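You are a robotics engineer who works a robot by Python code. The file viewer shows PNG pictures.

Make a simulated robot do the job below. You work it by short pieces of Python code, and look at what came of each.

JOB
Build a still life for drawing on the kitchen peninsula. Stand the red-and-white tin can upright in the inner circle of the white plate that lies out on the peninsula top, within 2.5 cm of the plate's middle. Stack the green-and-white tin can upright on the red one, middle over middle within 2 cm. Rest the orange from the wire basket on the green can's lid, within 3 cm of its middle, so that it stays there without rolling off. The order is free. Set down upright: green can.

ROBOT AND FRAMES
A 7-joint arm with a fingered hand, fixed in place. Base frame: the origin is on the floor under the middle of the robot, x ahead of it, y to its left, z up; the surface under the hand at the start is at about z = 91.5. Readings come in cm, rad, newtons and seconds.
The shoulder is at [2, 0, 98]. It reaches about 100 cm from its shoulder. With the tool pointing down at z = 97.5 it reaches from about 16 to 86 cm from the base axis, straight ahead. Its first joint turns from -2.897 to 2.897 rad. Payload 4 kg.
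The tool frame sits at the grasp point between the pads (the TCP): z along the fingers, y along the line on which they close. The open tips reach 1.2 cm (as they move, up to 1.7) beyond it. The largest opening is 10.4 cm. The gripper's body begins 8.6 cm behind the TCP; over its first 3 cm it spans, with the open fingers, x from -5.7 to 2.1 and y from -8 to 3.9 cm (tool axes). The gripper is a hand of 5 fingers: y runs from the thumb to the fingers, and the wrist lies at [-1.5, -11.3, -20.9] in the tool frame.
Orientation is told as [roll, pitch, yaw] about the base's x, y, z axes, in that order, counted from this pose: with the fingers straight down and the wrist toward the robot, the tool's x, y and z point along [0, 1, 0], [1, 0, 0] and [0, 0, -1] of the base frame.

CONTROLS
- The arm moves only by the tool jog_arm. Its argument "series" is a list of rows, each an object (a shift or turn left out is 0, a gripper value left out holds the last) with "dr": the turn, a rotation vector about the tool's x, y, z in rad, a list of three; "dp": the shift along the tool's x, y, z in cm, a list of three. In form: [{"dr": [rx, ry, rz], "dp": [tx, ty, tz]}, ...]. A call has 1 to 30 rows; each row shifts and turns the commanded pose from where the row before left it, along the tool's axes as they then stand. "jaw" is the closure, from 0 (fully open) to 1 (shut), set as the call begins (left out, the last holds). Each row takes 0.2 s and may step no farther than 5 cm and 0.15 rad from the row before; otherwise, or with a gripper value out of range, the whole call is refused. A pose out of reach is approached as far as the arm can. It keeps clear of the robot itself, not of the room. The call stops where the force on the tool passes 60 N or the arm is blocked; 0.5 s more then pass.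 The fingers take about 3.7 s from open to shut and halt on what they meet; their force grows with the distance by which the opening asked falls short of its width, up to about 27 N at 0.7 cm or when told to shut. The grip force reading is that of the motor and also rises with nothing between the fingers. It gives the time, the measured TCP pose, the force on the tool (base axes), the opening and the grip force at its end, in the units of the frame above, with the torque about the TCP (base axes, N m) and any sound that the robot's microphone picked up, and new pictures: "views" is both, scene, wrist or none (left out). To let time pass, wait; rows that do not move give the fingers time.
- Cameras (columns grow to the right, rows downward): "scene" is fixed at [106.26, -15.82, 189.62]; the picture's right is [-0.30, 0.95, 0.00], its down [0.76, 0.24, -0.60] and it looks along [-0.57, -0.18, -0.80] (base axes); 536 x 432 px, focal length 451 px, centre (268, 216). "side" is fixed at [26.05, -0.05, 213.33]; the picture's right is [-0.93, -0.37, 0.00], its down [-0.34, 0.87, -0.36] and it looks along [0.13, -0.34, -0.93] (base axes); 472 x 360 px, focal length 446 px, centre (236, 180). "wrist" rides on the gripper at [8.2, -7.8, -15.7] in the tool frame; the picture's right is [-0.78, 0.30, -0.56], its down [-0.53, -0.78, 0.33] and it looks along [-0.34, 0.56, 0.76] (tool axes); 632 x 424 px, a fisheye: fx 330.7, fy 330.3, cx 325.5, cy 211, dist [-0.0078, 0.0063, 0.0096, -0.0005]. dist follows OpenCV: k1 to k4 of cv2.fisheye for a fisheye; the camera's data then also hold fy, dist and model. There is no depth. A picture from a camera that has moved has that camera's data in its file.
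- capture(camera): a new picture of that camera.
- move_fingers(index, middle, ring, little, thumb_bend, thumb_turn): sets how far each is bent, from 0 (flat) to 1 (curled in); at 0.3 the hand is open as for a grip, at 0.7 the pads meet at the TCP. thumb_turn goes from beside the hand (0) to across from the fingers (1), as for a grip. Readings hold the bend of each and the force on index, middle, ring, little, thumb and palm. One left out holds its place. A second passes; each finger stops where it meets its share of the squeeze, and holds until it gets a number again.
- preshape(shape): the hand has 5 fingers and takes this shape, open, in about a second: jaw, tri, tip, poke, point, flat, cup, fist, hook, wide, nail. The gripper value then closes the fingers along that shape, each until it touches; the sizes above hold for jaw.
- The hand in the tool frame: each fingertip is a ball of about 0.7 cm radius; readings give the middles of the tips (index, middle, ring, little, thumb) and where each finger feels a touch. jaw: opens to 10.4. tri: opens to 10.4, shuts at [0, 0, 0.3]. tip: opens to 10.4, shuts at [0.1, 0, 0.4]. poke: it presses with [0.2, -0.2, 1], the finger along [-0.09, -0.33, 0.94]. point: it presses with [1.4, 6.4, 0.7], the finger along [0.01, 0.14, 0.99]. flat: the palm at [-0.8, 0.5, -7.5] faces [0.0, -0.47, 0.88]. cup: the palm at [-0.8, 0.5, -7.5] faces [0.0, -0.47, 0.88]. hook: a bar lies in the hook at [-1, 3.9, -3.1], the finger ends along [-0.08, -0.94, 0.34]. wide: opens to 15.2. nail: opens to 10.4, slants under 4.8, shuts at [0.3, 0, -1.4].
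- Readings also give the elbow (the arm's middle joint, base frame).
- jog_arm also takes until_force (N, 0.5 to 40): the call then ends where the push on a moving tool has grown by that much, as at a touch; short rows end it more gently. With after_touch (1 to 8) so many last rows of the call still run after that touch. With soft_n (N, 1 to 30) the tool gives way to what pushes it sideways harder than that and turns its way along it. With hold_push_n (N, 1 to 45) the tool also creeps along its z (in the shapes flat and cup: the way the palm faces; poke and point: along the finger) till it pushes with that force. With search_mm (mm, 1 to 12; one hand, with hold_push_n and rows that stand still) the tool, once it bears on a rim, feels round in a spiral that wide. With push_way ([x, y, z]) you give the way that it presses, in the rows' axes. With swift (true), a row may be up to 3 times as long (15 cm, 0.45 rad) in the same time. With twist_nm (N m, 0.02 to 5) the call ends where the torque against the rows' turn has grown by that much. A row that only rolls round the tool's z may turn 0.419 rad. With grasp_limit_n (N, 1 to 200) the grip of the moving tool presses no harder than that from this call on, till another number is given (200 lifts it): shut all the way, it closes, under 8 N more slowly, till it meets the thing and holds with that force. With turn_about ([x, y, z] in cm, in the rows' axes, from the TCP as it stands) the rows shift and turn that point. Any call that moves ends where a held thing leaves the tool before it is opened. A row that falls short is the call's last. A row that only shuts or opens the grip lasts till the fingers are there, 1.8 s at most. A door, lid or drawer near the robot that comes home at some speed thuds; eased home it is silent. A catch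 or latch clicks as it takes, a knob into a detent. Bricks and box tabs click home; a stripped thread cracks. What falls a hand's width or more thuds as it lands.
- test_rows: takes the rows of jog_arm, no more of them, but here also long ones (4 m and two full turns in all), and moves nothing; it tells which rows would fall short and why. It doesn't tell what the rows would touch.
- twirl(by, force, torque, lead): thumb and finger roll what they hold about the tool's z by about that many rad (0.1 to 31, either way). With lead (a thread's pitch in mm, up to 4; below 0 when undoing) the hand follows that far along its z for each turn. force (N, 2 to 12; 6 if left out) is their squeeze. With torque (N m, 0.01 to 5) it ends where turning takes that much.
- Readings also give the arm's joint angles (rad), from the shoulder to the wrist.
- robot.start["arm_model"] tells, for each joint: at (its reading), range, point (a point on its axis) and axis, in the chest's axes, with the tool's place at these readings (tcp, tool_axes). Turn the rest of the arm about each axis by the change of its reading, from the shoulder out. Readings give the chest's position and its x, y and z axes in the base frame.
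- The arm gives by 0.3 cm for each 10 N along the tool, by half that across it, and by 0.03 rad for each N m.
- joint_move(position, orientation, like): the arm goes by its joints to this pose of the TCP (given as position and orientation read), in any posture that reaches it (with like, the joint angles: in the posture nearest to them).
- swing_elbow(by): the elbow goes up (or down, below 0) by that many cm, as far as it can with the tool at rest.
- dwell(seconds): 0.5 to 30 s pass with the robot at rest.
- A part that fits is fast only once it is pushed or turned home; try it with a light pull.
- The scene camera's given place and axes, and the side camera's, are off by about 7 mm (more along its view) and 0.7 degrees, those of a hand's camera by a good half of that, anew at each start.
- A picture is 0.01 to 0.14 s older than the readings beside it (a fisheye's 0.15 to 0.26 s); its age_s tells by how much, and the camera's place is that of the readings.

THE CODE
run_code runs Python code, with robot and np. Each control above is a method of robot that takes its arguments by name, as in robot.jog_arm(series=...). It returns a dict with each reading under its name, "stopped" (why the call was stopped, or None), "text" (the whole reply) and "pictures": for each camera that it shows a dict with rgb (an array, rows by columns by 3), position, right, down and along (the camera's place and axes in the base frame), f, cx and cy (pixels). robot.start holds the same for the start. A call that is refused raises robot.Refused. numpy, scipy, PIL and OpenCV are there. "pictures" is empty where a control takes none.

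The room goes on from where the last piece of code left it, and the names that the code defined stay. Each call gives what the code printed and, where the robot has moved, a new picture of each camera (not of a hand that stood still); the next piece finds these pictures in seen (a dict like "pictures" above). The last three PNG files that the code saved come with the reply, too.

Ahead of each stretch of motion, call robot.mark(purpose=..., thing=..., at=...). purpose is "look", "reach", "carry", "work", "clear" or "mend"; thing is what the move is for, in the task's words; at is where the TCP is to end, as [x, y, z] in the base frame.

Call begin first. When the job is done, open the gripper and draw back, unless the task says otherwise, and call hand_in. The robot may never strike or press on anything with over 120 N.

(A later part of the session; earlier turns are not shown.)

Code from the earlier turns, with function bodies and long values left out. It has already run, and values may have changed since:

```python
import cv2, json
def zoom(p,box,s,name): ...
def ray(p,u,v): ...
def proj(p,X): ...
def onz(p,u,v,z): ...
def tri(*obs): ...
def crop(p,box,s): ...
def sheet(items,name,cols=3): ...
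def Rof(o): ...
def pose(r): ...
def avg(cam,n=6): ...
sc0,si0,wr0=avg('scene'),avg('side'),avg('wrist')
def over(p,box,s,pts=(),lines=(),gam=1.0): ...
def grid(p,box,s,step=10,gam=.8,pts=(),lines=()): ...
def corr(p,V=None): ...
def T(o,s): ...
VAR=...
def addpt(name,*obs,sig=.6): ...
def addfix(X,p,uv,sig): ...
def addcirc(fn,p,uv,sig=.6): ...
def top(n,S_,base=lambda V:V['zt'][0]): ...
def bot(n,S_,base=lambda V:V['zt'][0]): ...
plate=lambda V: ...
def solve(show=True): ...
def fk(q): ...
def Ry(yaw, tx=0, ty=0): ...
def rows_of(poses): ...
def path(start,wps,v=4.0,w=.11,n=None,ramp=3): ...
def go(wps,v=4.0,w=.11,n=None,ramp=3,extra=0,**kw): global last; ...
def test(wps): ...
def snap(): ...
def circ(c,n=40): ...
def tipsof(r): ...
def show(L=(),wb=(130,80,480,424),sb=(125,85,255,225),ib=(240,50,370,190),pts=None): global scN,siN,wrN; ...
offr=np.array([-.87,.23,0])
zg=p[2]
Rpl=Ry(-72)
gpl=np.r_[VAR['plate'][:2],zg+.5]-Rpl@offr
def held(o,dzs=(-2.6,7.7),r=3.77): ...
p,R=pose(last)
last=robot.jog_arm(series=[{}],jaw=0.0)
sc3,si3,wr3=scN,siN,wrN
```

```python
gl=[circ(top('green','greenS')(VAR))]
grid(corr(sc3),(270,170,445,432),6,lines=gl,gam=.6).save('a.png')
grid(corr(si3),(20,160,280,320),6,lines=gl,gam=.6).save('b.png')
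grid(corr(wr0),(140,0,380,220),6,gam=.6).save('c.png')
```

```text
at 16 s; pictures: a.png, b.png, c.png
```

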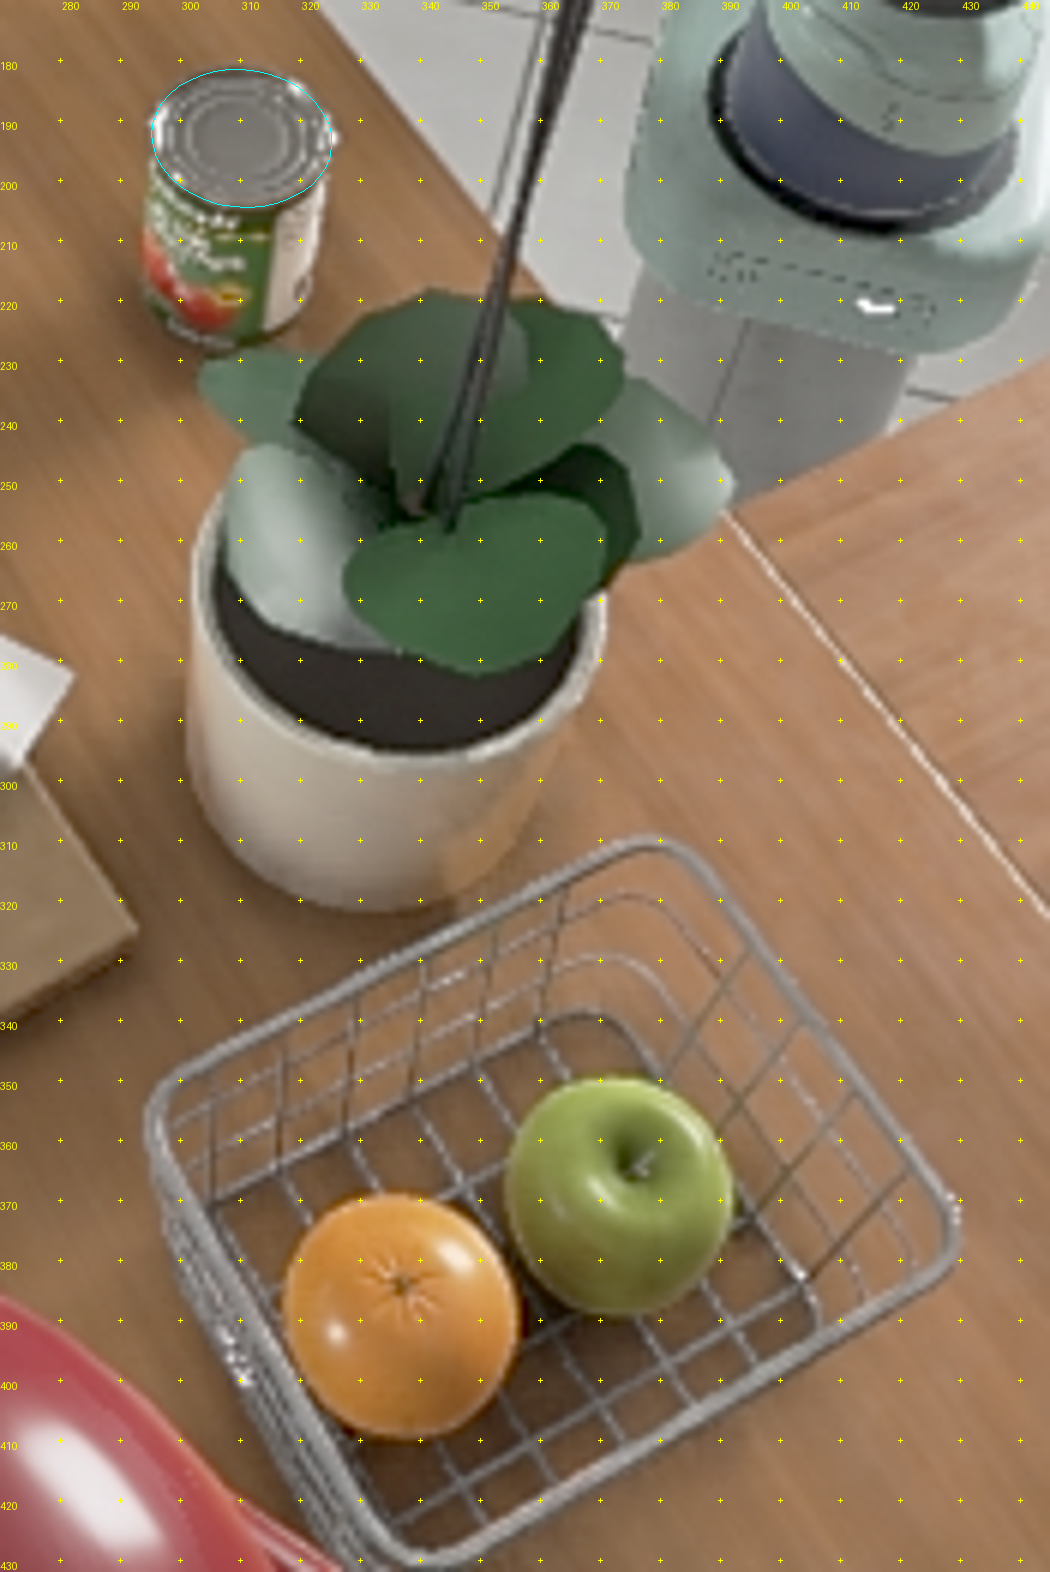

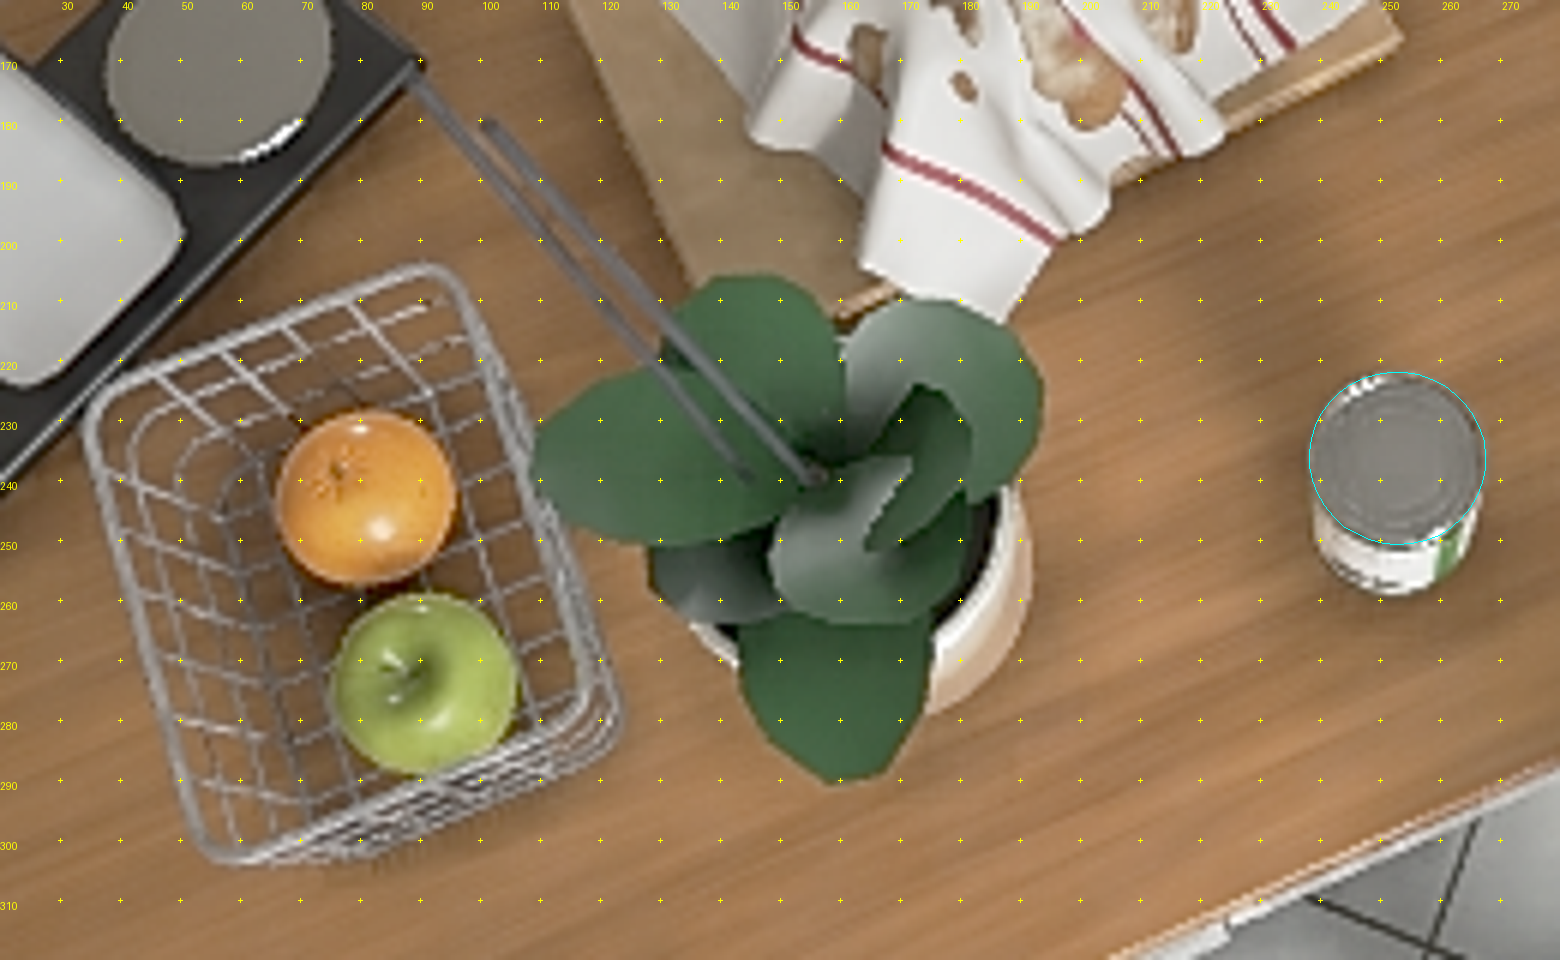

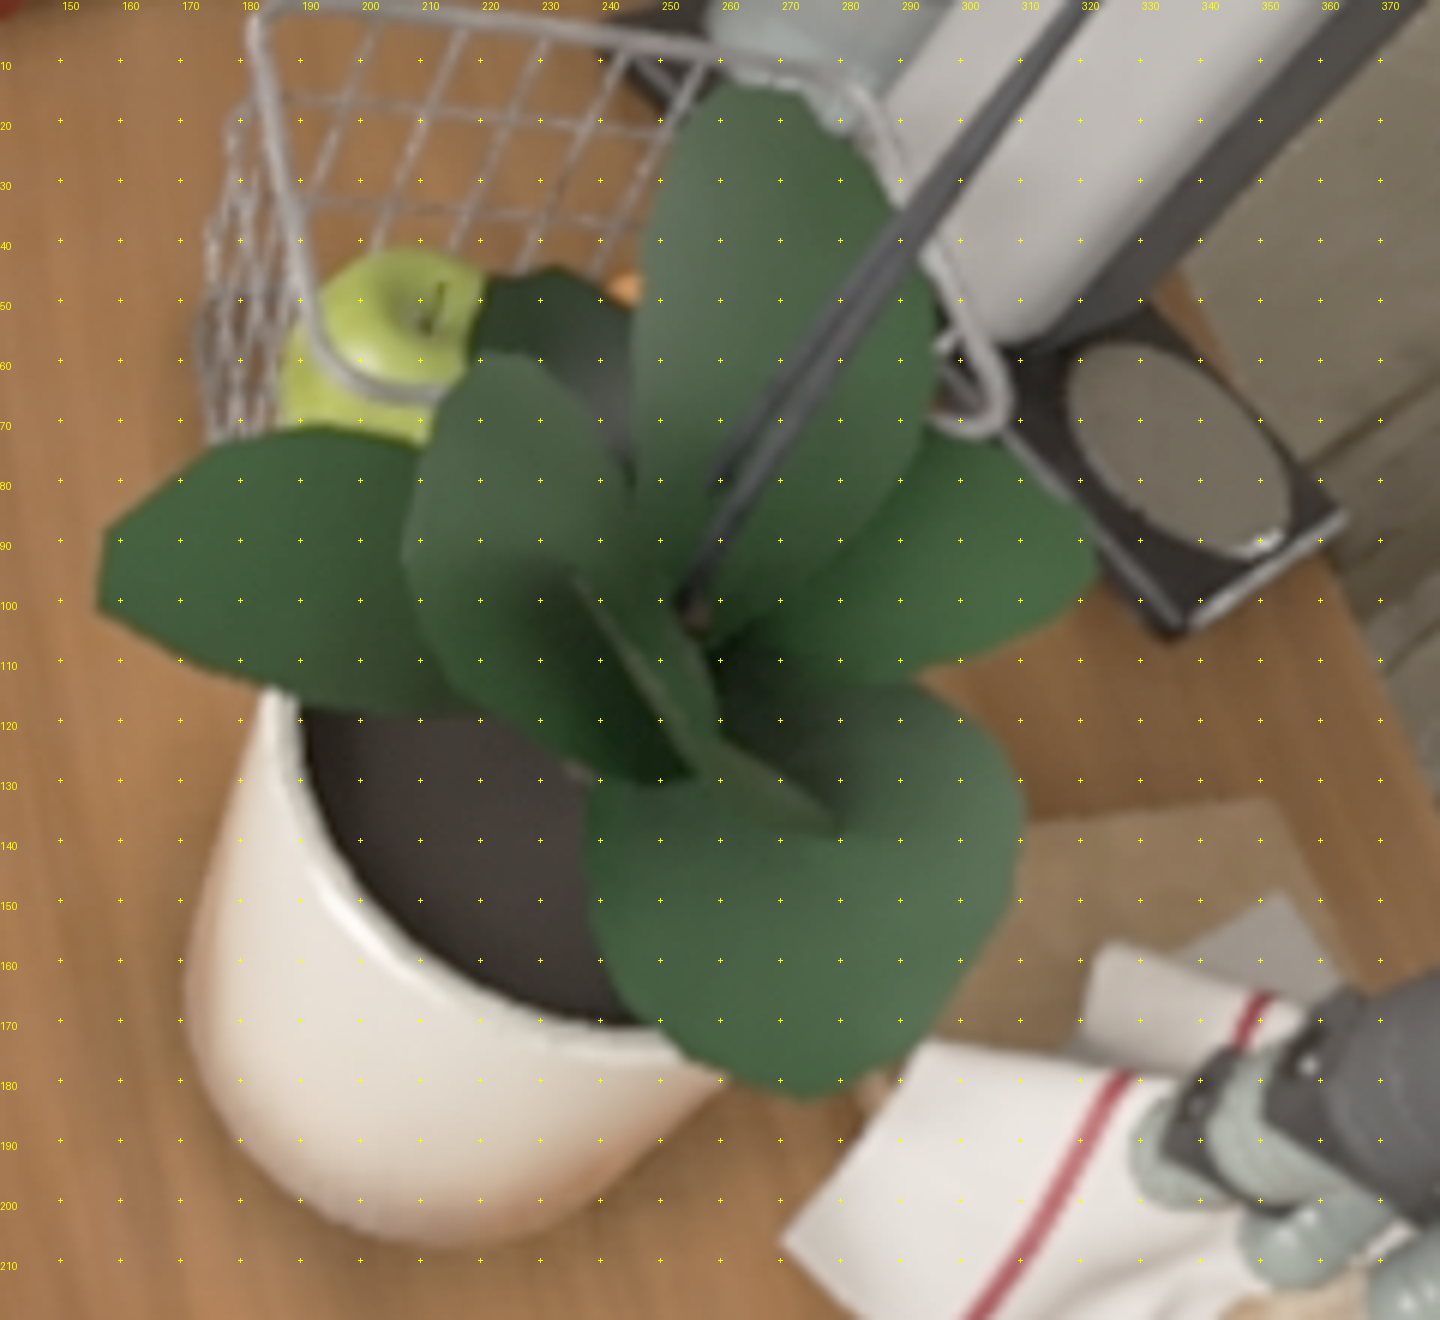

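```python
a=T((270,170),6);b=T((20,160),6);c=T((140,0),6)
cs,ci,cw=corr(sc0),corr(si0),corr(wr0)
def t3(n,A=None,B=None,C=None):
    o=[]
    if A:o.append((cs,*a(A)[0]))
    if B:o.append((ci,*b(B)[0]))
    if C:o.append((cw,*c(C)[0]))
    r=tri(*o);print(n,r);return r[0]
t3('leaf +y',(735,485),(855,783),(100,570))
t3('leaf +x',(520,600),(528,465),(765,82))
t3('leaf up',(622,365),(840,620),(450,380))
t3('leaf up2',(440,290),(870,550),(575,578))
t3('leaf near',(200,378),(1010,330),(900,1070))
t3('leaf -y',(228,510),(740,275),(1100,560))
t3('cm corner',None,(425,65),(1175,632))
print(tri((cs,665/3,1080/3),(ci,127/3,378/3)), tri((cs,565/3,1120/3),(ci,75/3,293/3)),tri((cs,500/3,1205/3),(ci,40/3,270/3)))
# basket rim: find height where both views agree
rs=a((152,1125),(175,1088),(400,962),(620,848),(660,843),(700,870),(830,1045),(950,1205),(955,1245),(925,1280),(700,1415),(470,1550),(425,1562),(380,1535),(265,1345),(160,1165))
ri=b((440,268),(470,300),(535,490),(597,675),(592,710),(560,735),(410,795),(255,855),(220,855),(198,830),(145,640),(92,440),(95,405),(125,380),(260,327),(400,272))
for z in (102,103,104):
    print(z,cv2.minAreaRect(np.array([onz(cs,*u,z)[:2] for u in rs],np.float32)),cv2.minAreaRect(np.array([onz(ci,*u,z)[:2] for u in ri],np.float32)))
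print('bottom',[onz(cs,*u,92).round(1) for u in a((215,1205),(545,1025),(625,1030),(810,1295),(810,1345))],[onz(ci,*u,92).round(1) for u in b((220,505),(245,470),(440,395),(300,770))])
print('orange r',119/6/451.4*(VAR['orange']-cs['position'])@cs['along'],89/6/445.5*(VAR['orange']-ci['position'])@ci['along'])
t3('orange stem',(402,1286),(338,471))
t3('apple stem',(650,1155),(385,655),(441,283))
```

```text
leaf +y (array([ 47.76,  -6.76, 107.76]), [0.32, 0.22, 0.25])
leaf +x (array([ 61.04, -12.31, 117.12]), [0.91, 0.72, 0.97])
leaf up (array([ 49.34, -11.55, 115.3 ]), [0.17, 0.28, 0.22])
leaf up2 (array([ 48.56, -15.91, 114.84]), [2.19, 1.67, 0.76])
leaf near (array([ 49.16, -25.86, 107.59]), [0.11, 0.25, 0.19])
leaf -y (array([ 58.44, -22.85, 113.82]), [0.23, 0.49, 0.43])
cm corner (array([ 84.81, -31.35,  92.92]), [0.08, 0.08])
(array([ 85.75, -29.35, 123.28]), [0.06, 0.06]) (array([ 90.12, -32.4 , 127.7 ]), [0.27, 0.27]) (array([ 94.26, -33.65, 126.93]), [0.1, 0.1])
102 ((72.09327697753906, -7.637842178344727), (16.6876220703125, 21.706809997558594), 46.008460998535156) ((73.09638977050781, -7.833919525146484), (16.897083282470703, 22.012683868408203), 45.01654815673828)
103 ((72.4786376953125, -7.729968070983887), (16.496675491333008, 21.45844078063965), 46.008460998535156) ((72.675537109375, -7.767372131347656), (16.74580192565918, 21.815603256225586), 45.01654815673828)
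104 ((72.8639907836914, -7.822078704833984), (16.305734634399414, 21.210060119628906), 46.00846481323242) ((72.25467681884766, -7.700837135314941), (16.594511032104492, 21.61851692199707), 45.01655960083008)
bottom [array([ 72.9, -17.8,  92. ]), array([62.7, -7.9, 92. ]), array([62., -5., 92.]), array([69.6,  2.8, 92. ]), array([71.3,  3.1, 92. ])] [array([83.5, -8.4, 92. ]), array([ 83.3, -10.3,  92. ]), array([ 76.5, -16.9,  92. ]), array([74.1,  0.8, 92. ])]
orange r 3.9997697741643425 4.003564217826344
orange stem (array([ 76.04, -11.2 ,  99.25]), [0.01, 0.01])
apple stem (array([69.65, -4.59, 99.65]), [0.35, 0.47, 0.34])
at 16 s; pictures: none, as the robot has not moved
```

```python
p,R=pose(last)
go([(p+[0,0,4.5],Rpl),(p+[0,0.3,7],Rpl)],v=3,ramp=2)
Rg=Ry(-52);offg=np.array([-.8,.15,0]);gg=np.r_[VAR['green'],99.55]-Rg@offg
robot.mark(purpose='reach',thing='green-and-white tin can',at=gg.round(1).tolist())
p,R=pose(last)
go([(np.r_[(p[:2]+gg[:2])/2,109.5],Ry(-62)),(gg+[0,0,6],Rg)])
show([circ(top('green','greenS')(VAR)),circ(bot('green','greenS')(VAR))],sb=(245,110,375,250),ib=(190,170,320,310))
```

```text
4 rows
t: 19.6
position: [23.64, -70.9, 107.18]
orientation: [0.001, -0.001, -1.249]
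ft_force: [-0.9, 0.4, 0.1]
moment: [0.01, 0.01, -0.03]
opening: 9.77
grasp_force: 0.0
shape: jaw
bend: [0.31, 0.3, 0.3, 0.32, 0.34, 0.97]
finger forces: [0.0, 0.0, 0.0, 0.0, 0.0, 0.1]
fingertips: [[0.58, 5.74, 0.33], [-1.14, 5.99, 0.37], [-2.81, 5.94, -0.01], [-4.28, 5.55, -1.93], [0.1, -5.95, 0.11]]
joint angles: [-1.445, -0.874, -2.107, 0.826, -0.895, 1.093, 0.276]
elbow: [-1.54, -28.56, 122.4]
joints allow a turn about the tool's z of: [1.222, -0.873]
chest position: [-0.04, -0.03, 98.05]
chest axes: [[1.0, 0.0, 0.0], [0.0, 1.0, 0.0], [0.0, 0.0, 1.0]]
14 rows
t: 23.0
position: [33.37, -27.5, 105.61]
orientation: [-0.002, 0.003, -0.912]
ft_force: [-0.4, 0.7, -0.9]
moment: [0.02, -0.01, -0.02]
opening: 9.77
grasp_force: 0.0
shape: jaw
bend: [0.31, 0.3, 0.3, 0.32, 0.34, 0.97]
finger forces: [0.0, 0.0, 0.0, 0.1, 0.1, 0.0]
fingertips: [[0.58, 5.74, 0.33], [-1.14, 5.99, 0.37], [-2.81, 5.94, -0.01], [-4.22, 5.73, -1.92], [0.1, -5.95, 0.11]]
joint angles: [-0.4, -0.309, -0.89, 1.981, -0.646, 0.826, 0.688]
elbow: [-8.44, -4.61, 133.94]
joints allow a turn about the tool's z of: [2.618, -2.793]
chest position: [-0.04, -0.03, 98.05]
chest axes: [[1.0, 0.0, 0.0], [0.0, 1.0, 0.0], [0.0, 0.0, 1.0]]
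at 24 s; pictures: scene, wrist, side, a.png, b.png
```

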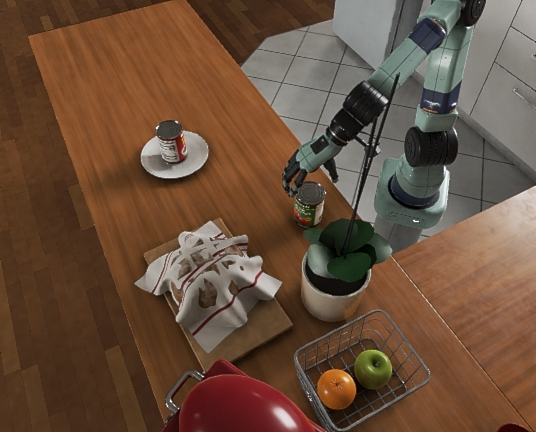

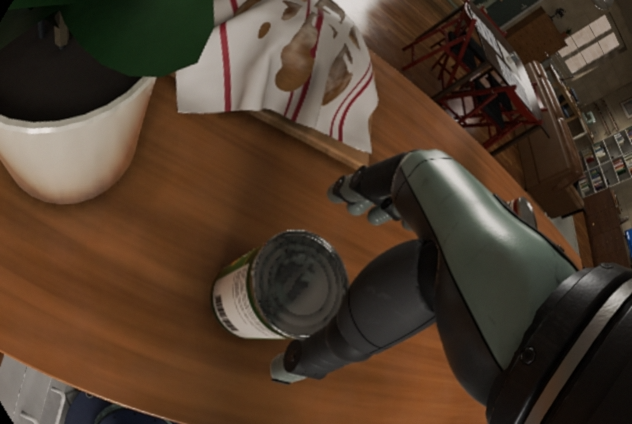

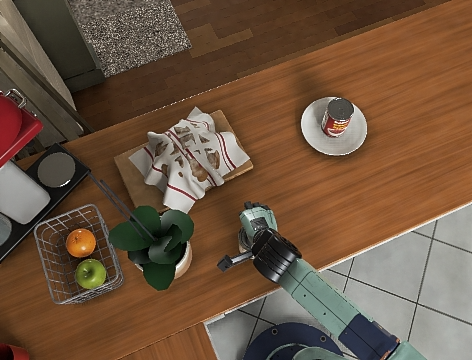

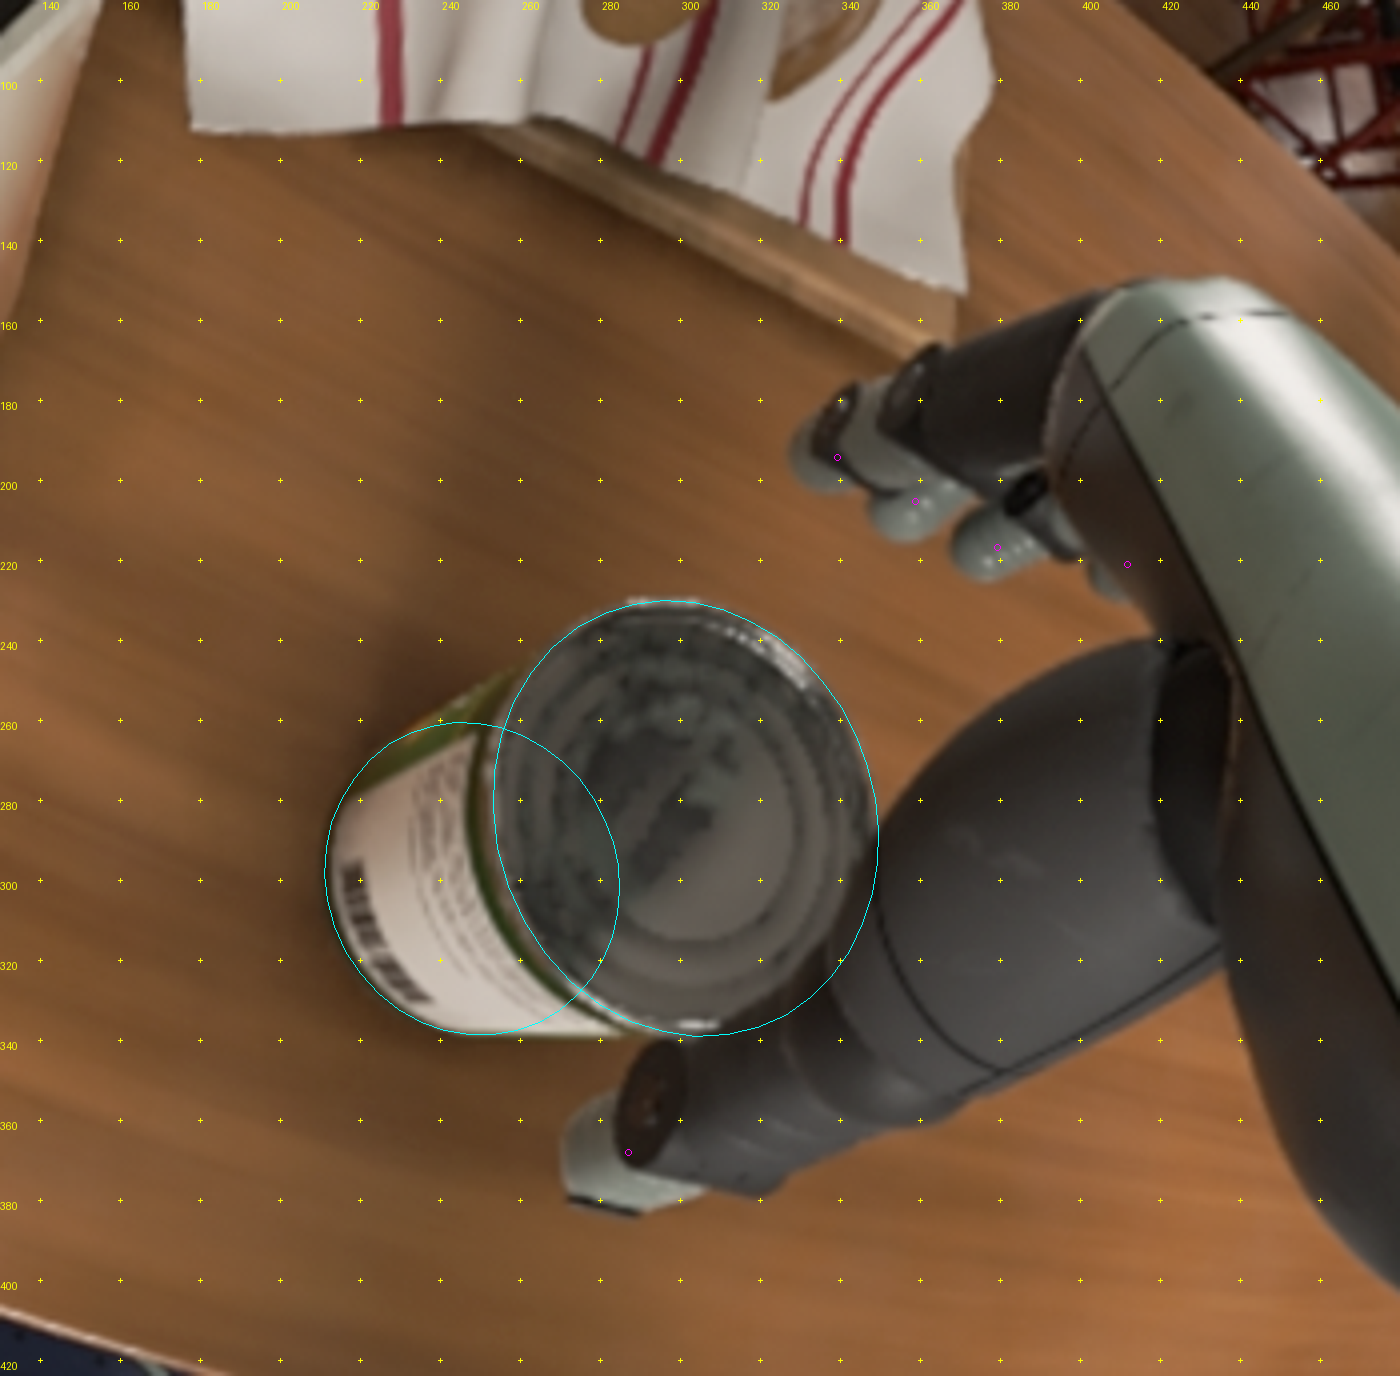

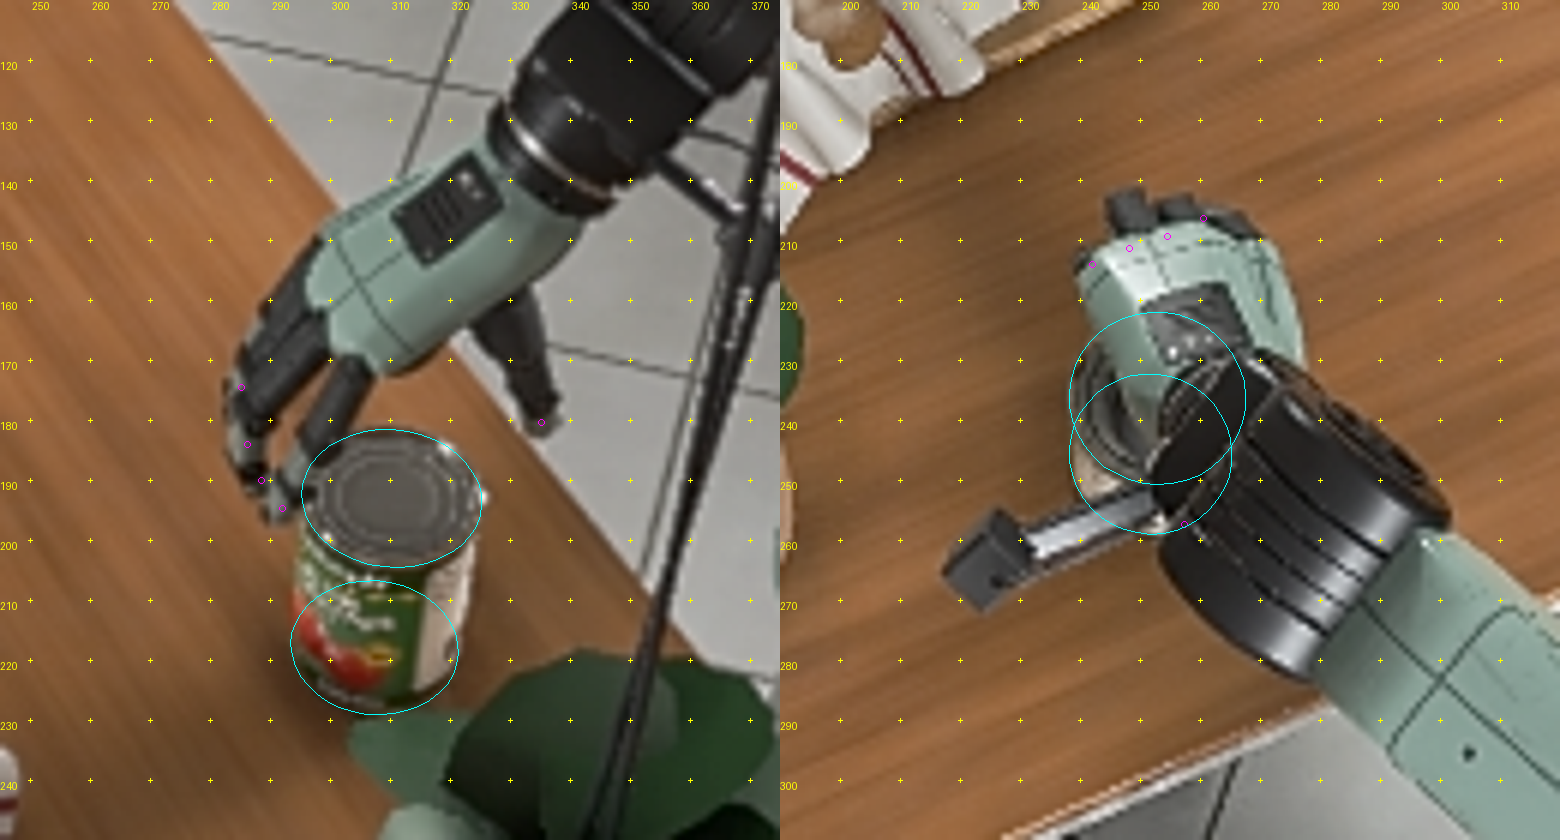

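```python
ref=scN['rgb'][208:228,293:322].astype(float)
go([(gg,Rg)],v=2.2,ramp=2)
d=abs(avg('scene',3)['rgb'][208:228,293:322]-ref).mean();print('diff',d)
if d<22:
    last=robot.jog_arm(series=[{}],jaw=1.0);print(last['text'])
VAR['red3']=np.array([22.7,-71.6]);onpl=lambda V:V['zt'][0]+.58
show([circ(top('green','greenS')(VAR)),circ(bot('green','greenS')(VAR)),circ(top('red3','redS',onpl)(VAR)),circ(bot('red3','redS',onpl)(VAR)),circ(VAR['plate'])])
```

```text
5 rows
t: 27.7
position: [33.36, -27.41, 99.48]
orientation: [0.007, 0.001, -0.901]
ft_force: [-0.2, -0.1, -0.3]
moment: [0.04, 0.01, 0.0]
opening: 9.77
grasp_force: 0.0
shape: jaw
bend: [0.31, 0.3, 0.3, 0.32, 0.34, 0.97]
finger forces: [0.0, 0.0, 0.0, 0.1, 0.1, 0.1]
fingertips: [[0.58, 5.74, 0.33], [-1.14, 5.99, 0.37], [-2.81, 5.94, -0.01], [-4.22, 5.73, -1.92], [0.1, -5.95, 0.11]]
joint angles: [-0.419, -0.237, -0.986, 2.101, -0.648, 0.627, 0.714]
elbow: [-6.12, -3.38, 135.0]
joints allow a turn about the tool's z of: [3.142, -3.665]
chest position: [-0.04, -0.03, 98.05]
chest axes: [[1.0, 0.0, 0.0], [0.0, 1.0, 0.0], [0.0, 0.0, 1.0]]
diff 5.222988505747127
t: 31.0
position: [33.37, -27.43, 99.45]
orientation: [0.001, 0.008, -0.903]
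ft_force: [-1.1, 1.0, -0.1]
mean force: [-0.4, 0.47, -0.02]
moment: [0.24, 0.19, 0.01]
opening: 7.23
grasp_force: 26.8
shape: jaw
bend: [0.39, 0.43, 0.43, 0.43, 0.47, 0.99]
finger forces: [11.3, 10.9, 0.1, 0.0, 24.3, 0.0]
fingertips: [[0.65, 4.4, 0.63], [-1.15, 4.24, 0.41], [-2.72, 4.32, -0.04], [-4.33, 4.38, -1.29], [0.03, -4.0, 0.31]]
touch: [[0.71, 3.53, -3.01], [-1.11, 3.77, 0.39], -, -, [-0.04, -3.47, 0.24]]
joint angles: [-0.424, -0.23, -0.991, 2.098, -0.639, 0.63, 0.707]
elbow: [-5.93, -3.61, 135.0]
joints allow a turn about the tool's z of: [3.142, -3.665]
chest position: [-0.04, -0.03, 98.05]
chest axes: [[1.0, 0.0, 0.0], [0.0, 1.0, 0.0], [0.0, 0.0, 1.0]]
at 31 s; pictures: scene, wrist, side, a.png, b.png
```

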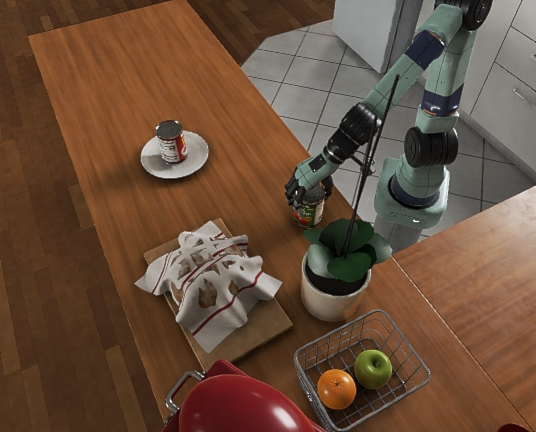

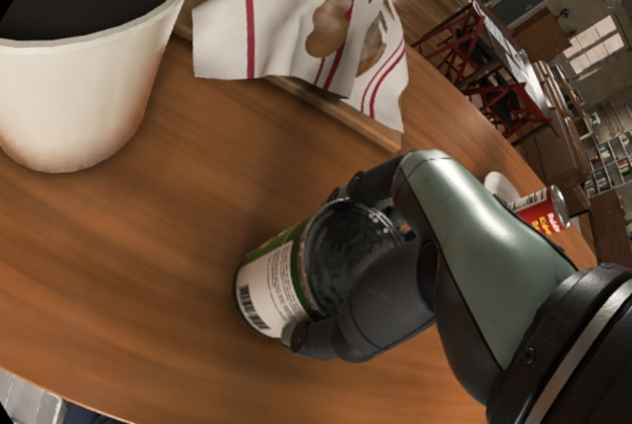

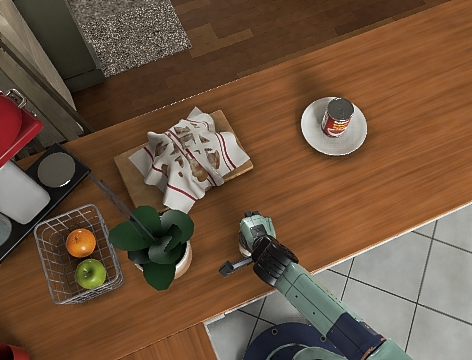

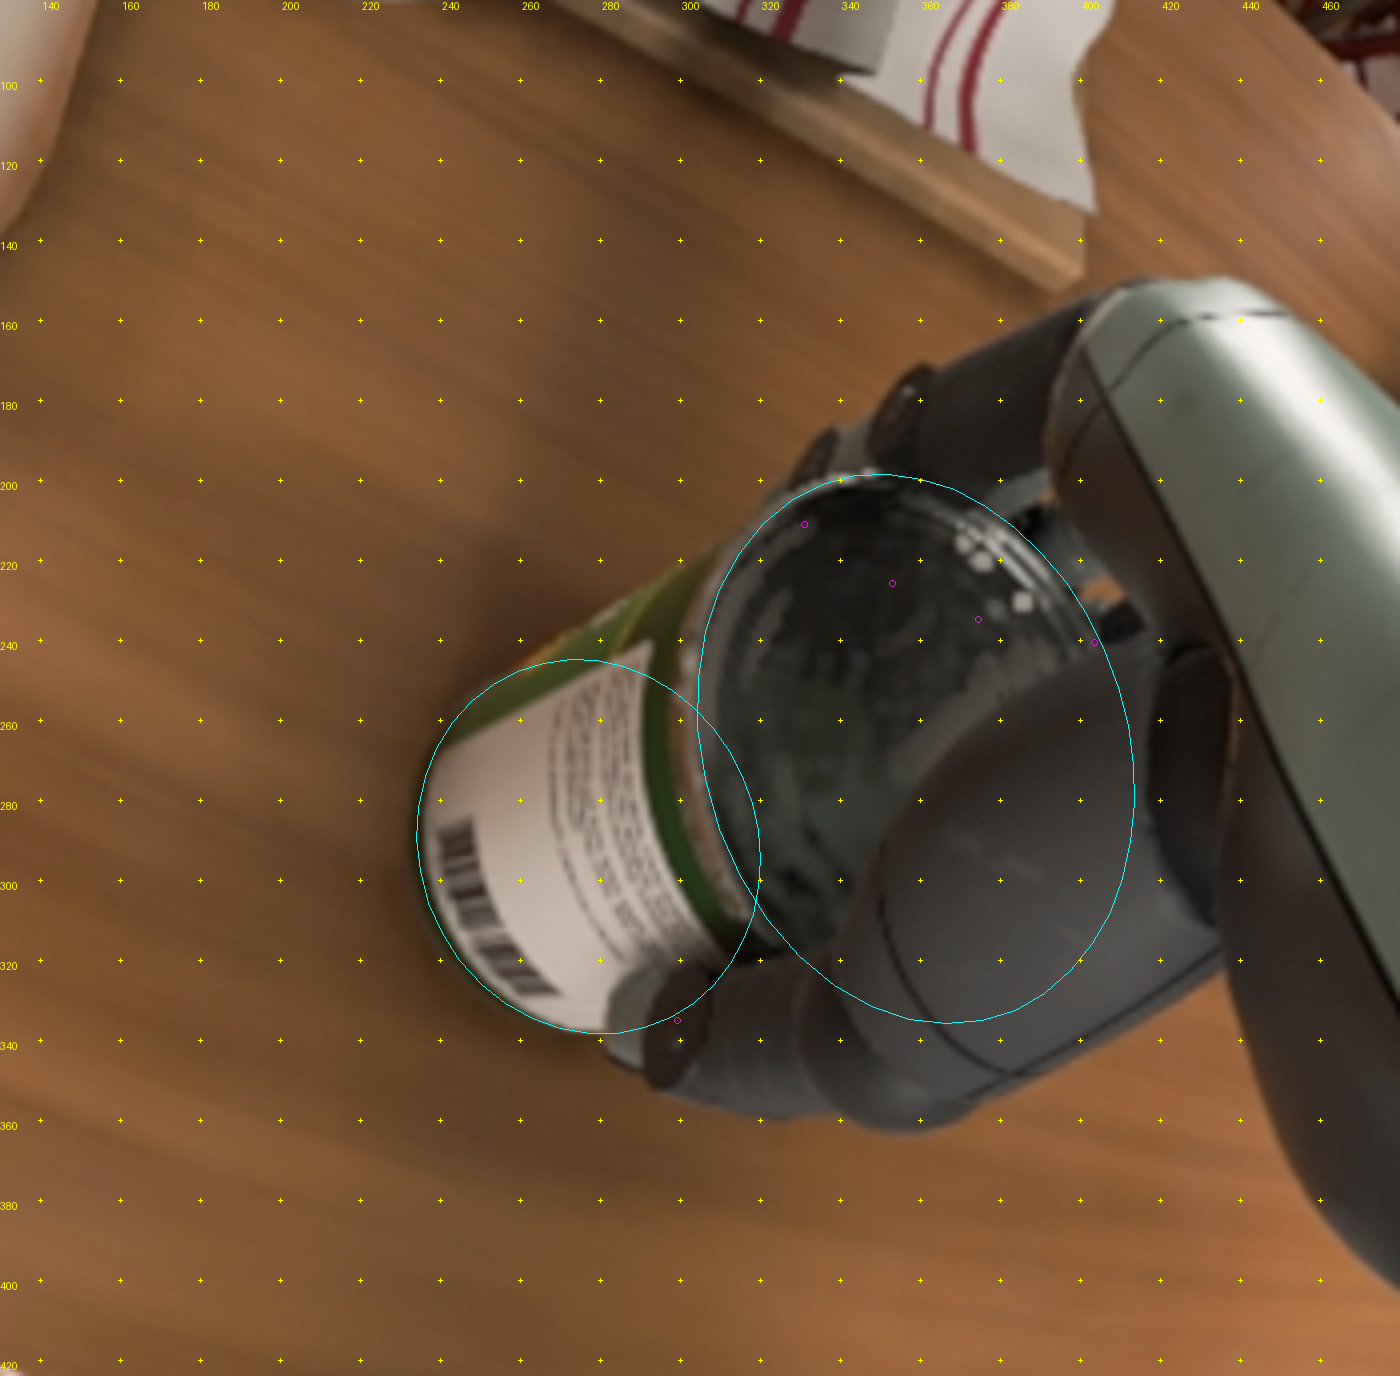

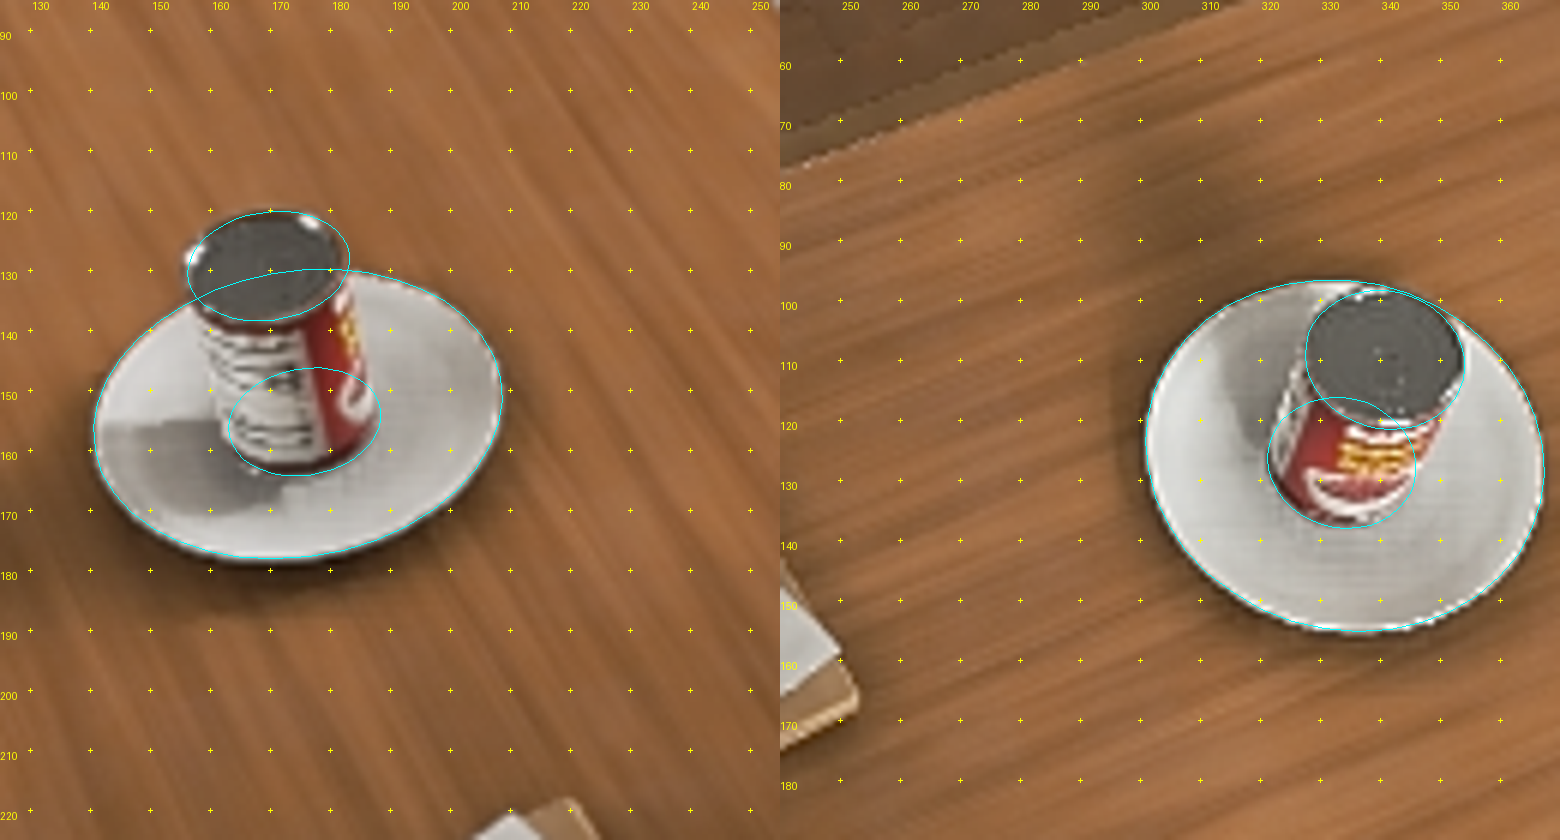

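```python
p,R=pose(last);zg=p[2];offg=R.T@(np.r_[VAR['green'],p[2]]-p);print(offg)
wrG=wrN
gst=np.r_[VAR['red3'],zg+.58+10.3]-Rpl@offg
robot.mark(purpose='carry',thing='green-and-white tin can',at=gst.round(1).tolist())
go([(p+[-.1,-.5,3.],Rg)],v=2,ramp=2)
show(held(offg,(-2.8,7.62)),sb=(245,110,375,250),ib=(190,170,320,310))
```

```text
[-0.75743908  0.21923427 -0.00251135]
3 rows
t: 32.2
position: [33.42, -28.02, 102.5]
orientation: [-0.001, -0.005, -0.911]
ft_force: [0.8, 0.2, -4.9]
moment: [0.06, 0.0, -0.02]
opening: 7.05
grasp_force: 27.1
shape: jaw
bend: [0.39, 0.43, 0.43, 0.43, 0.47, 0.99]
finger forces: [11.3, 11.6, 0.0, 0.0, 23.5, 0.0]
fingertips: [[0.65, 4.4, 0.63], [-1.07, 4.29, 0.43], [-2.72, 4.32, -0.04], [-4.33, 4.38, -1.29], [0.03, -4.0, 0.31]]
touch: [[0.66, 3.52, -3.01], [-1.16, 3.8, 0.33], -, -, [-0.02, -3.54, 0.3]]
joint angles: [-0.398, -0.276, -0.935, 2.042, -0.651, 0.719, 0.702]
elbow: [-7.36, -4.09, 134.47]
joints allow a turn about the tool's z of: [2.967, -3.491]
chest position: [-0.04, -0.03, 98.05]
chest axes: [[1.0, 0.0, 0.0], [0.0, 1.0, 0.0], [0.0, 0.0, 1.0]]
at 32 s; pictures: scene, wrist, side, a.png, b.png
```

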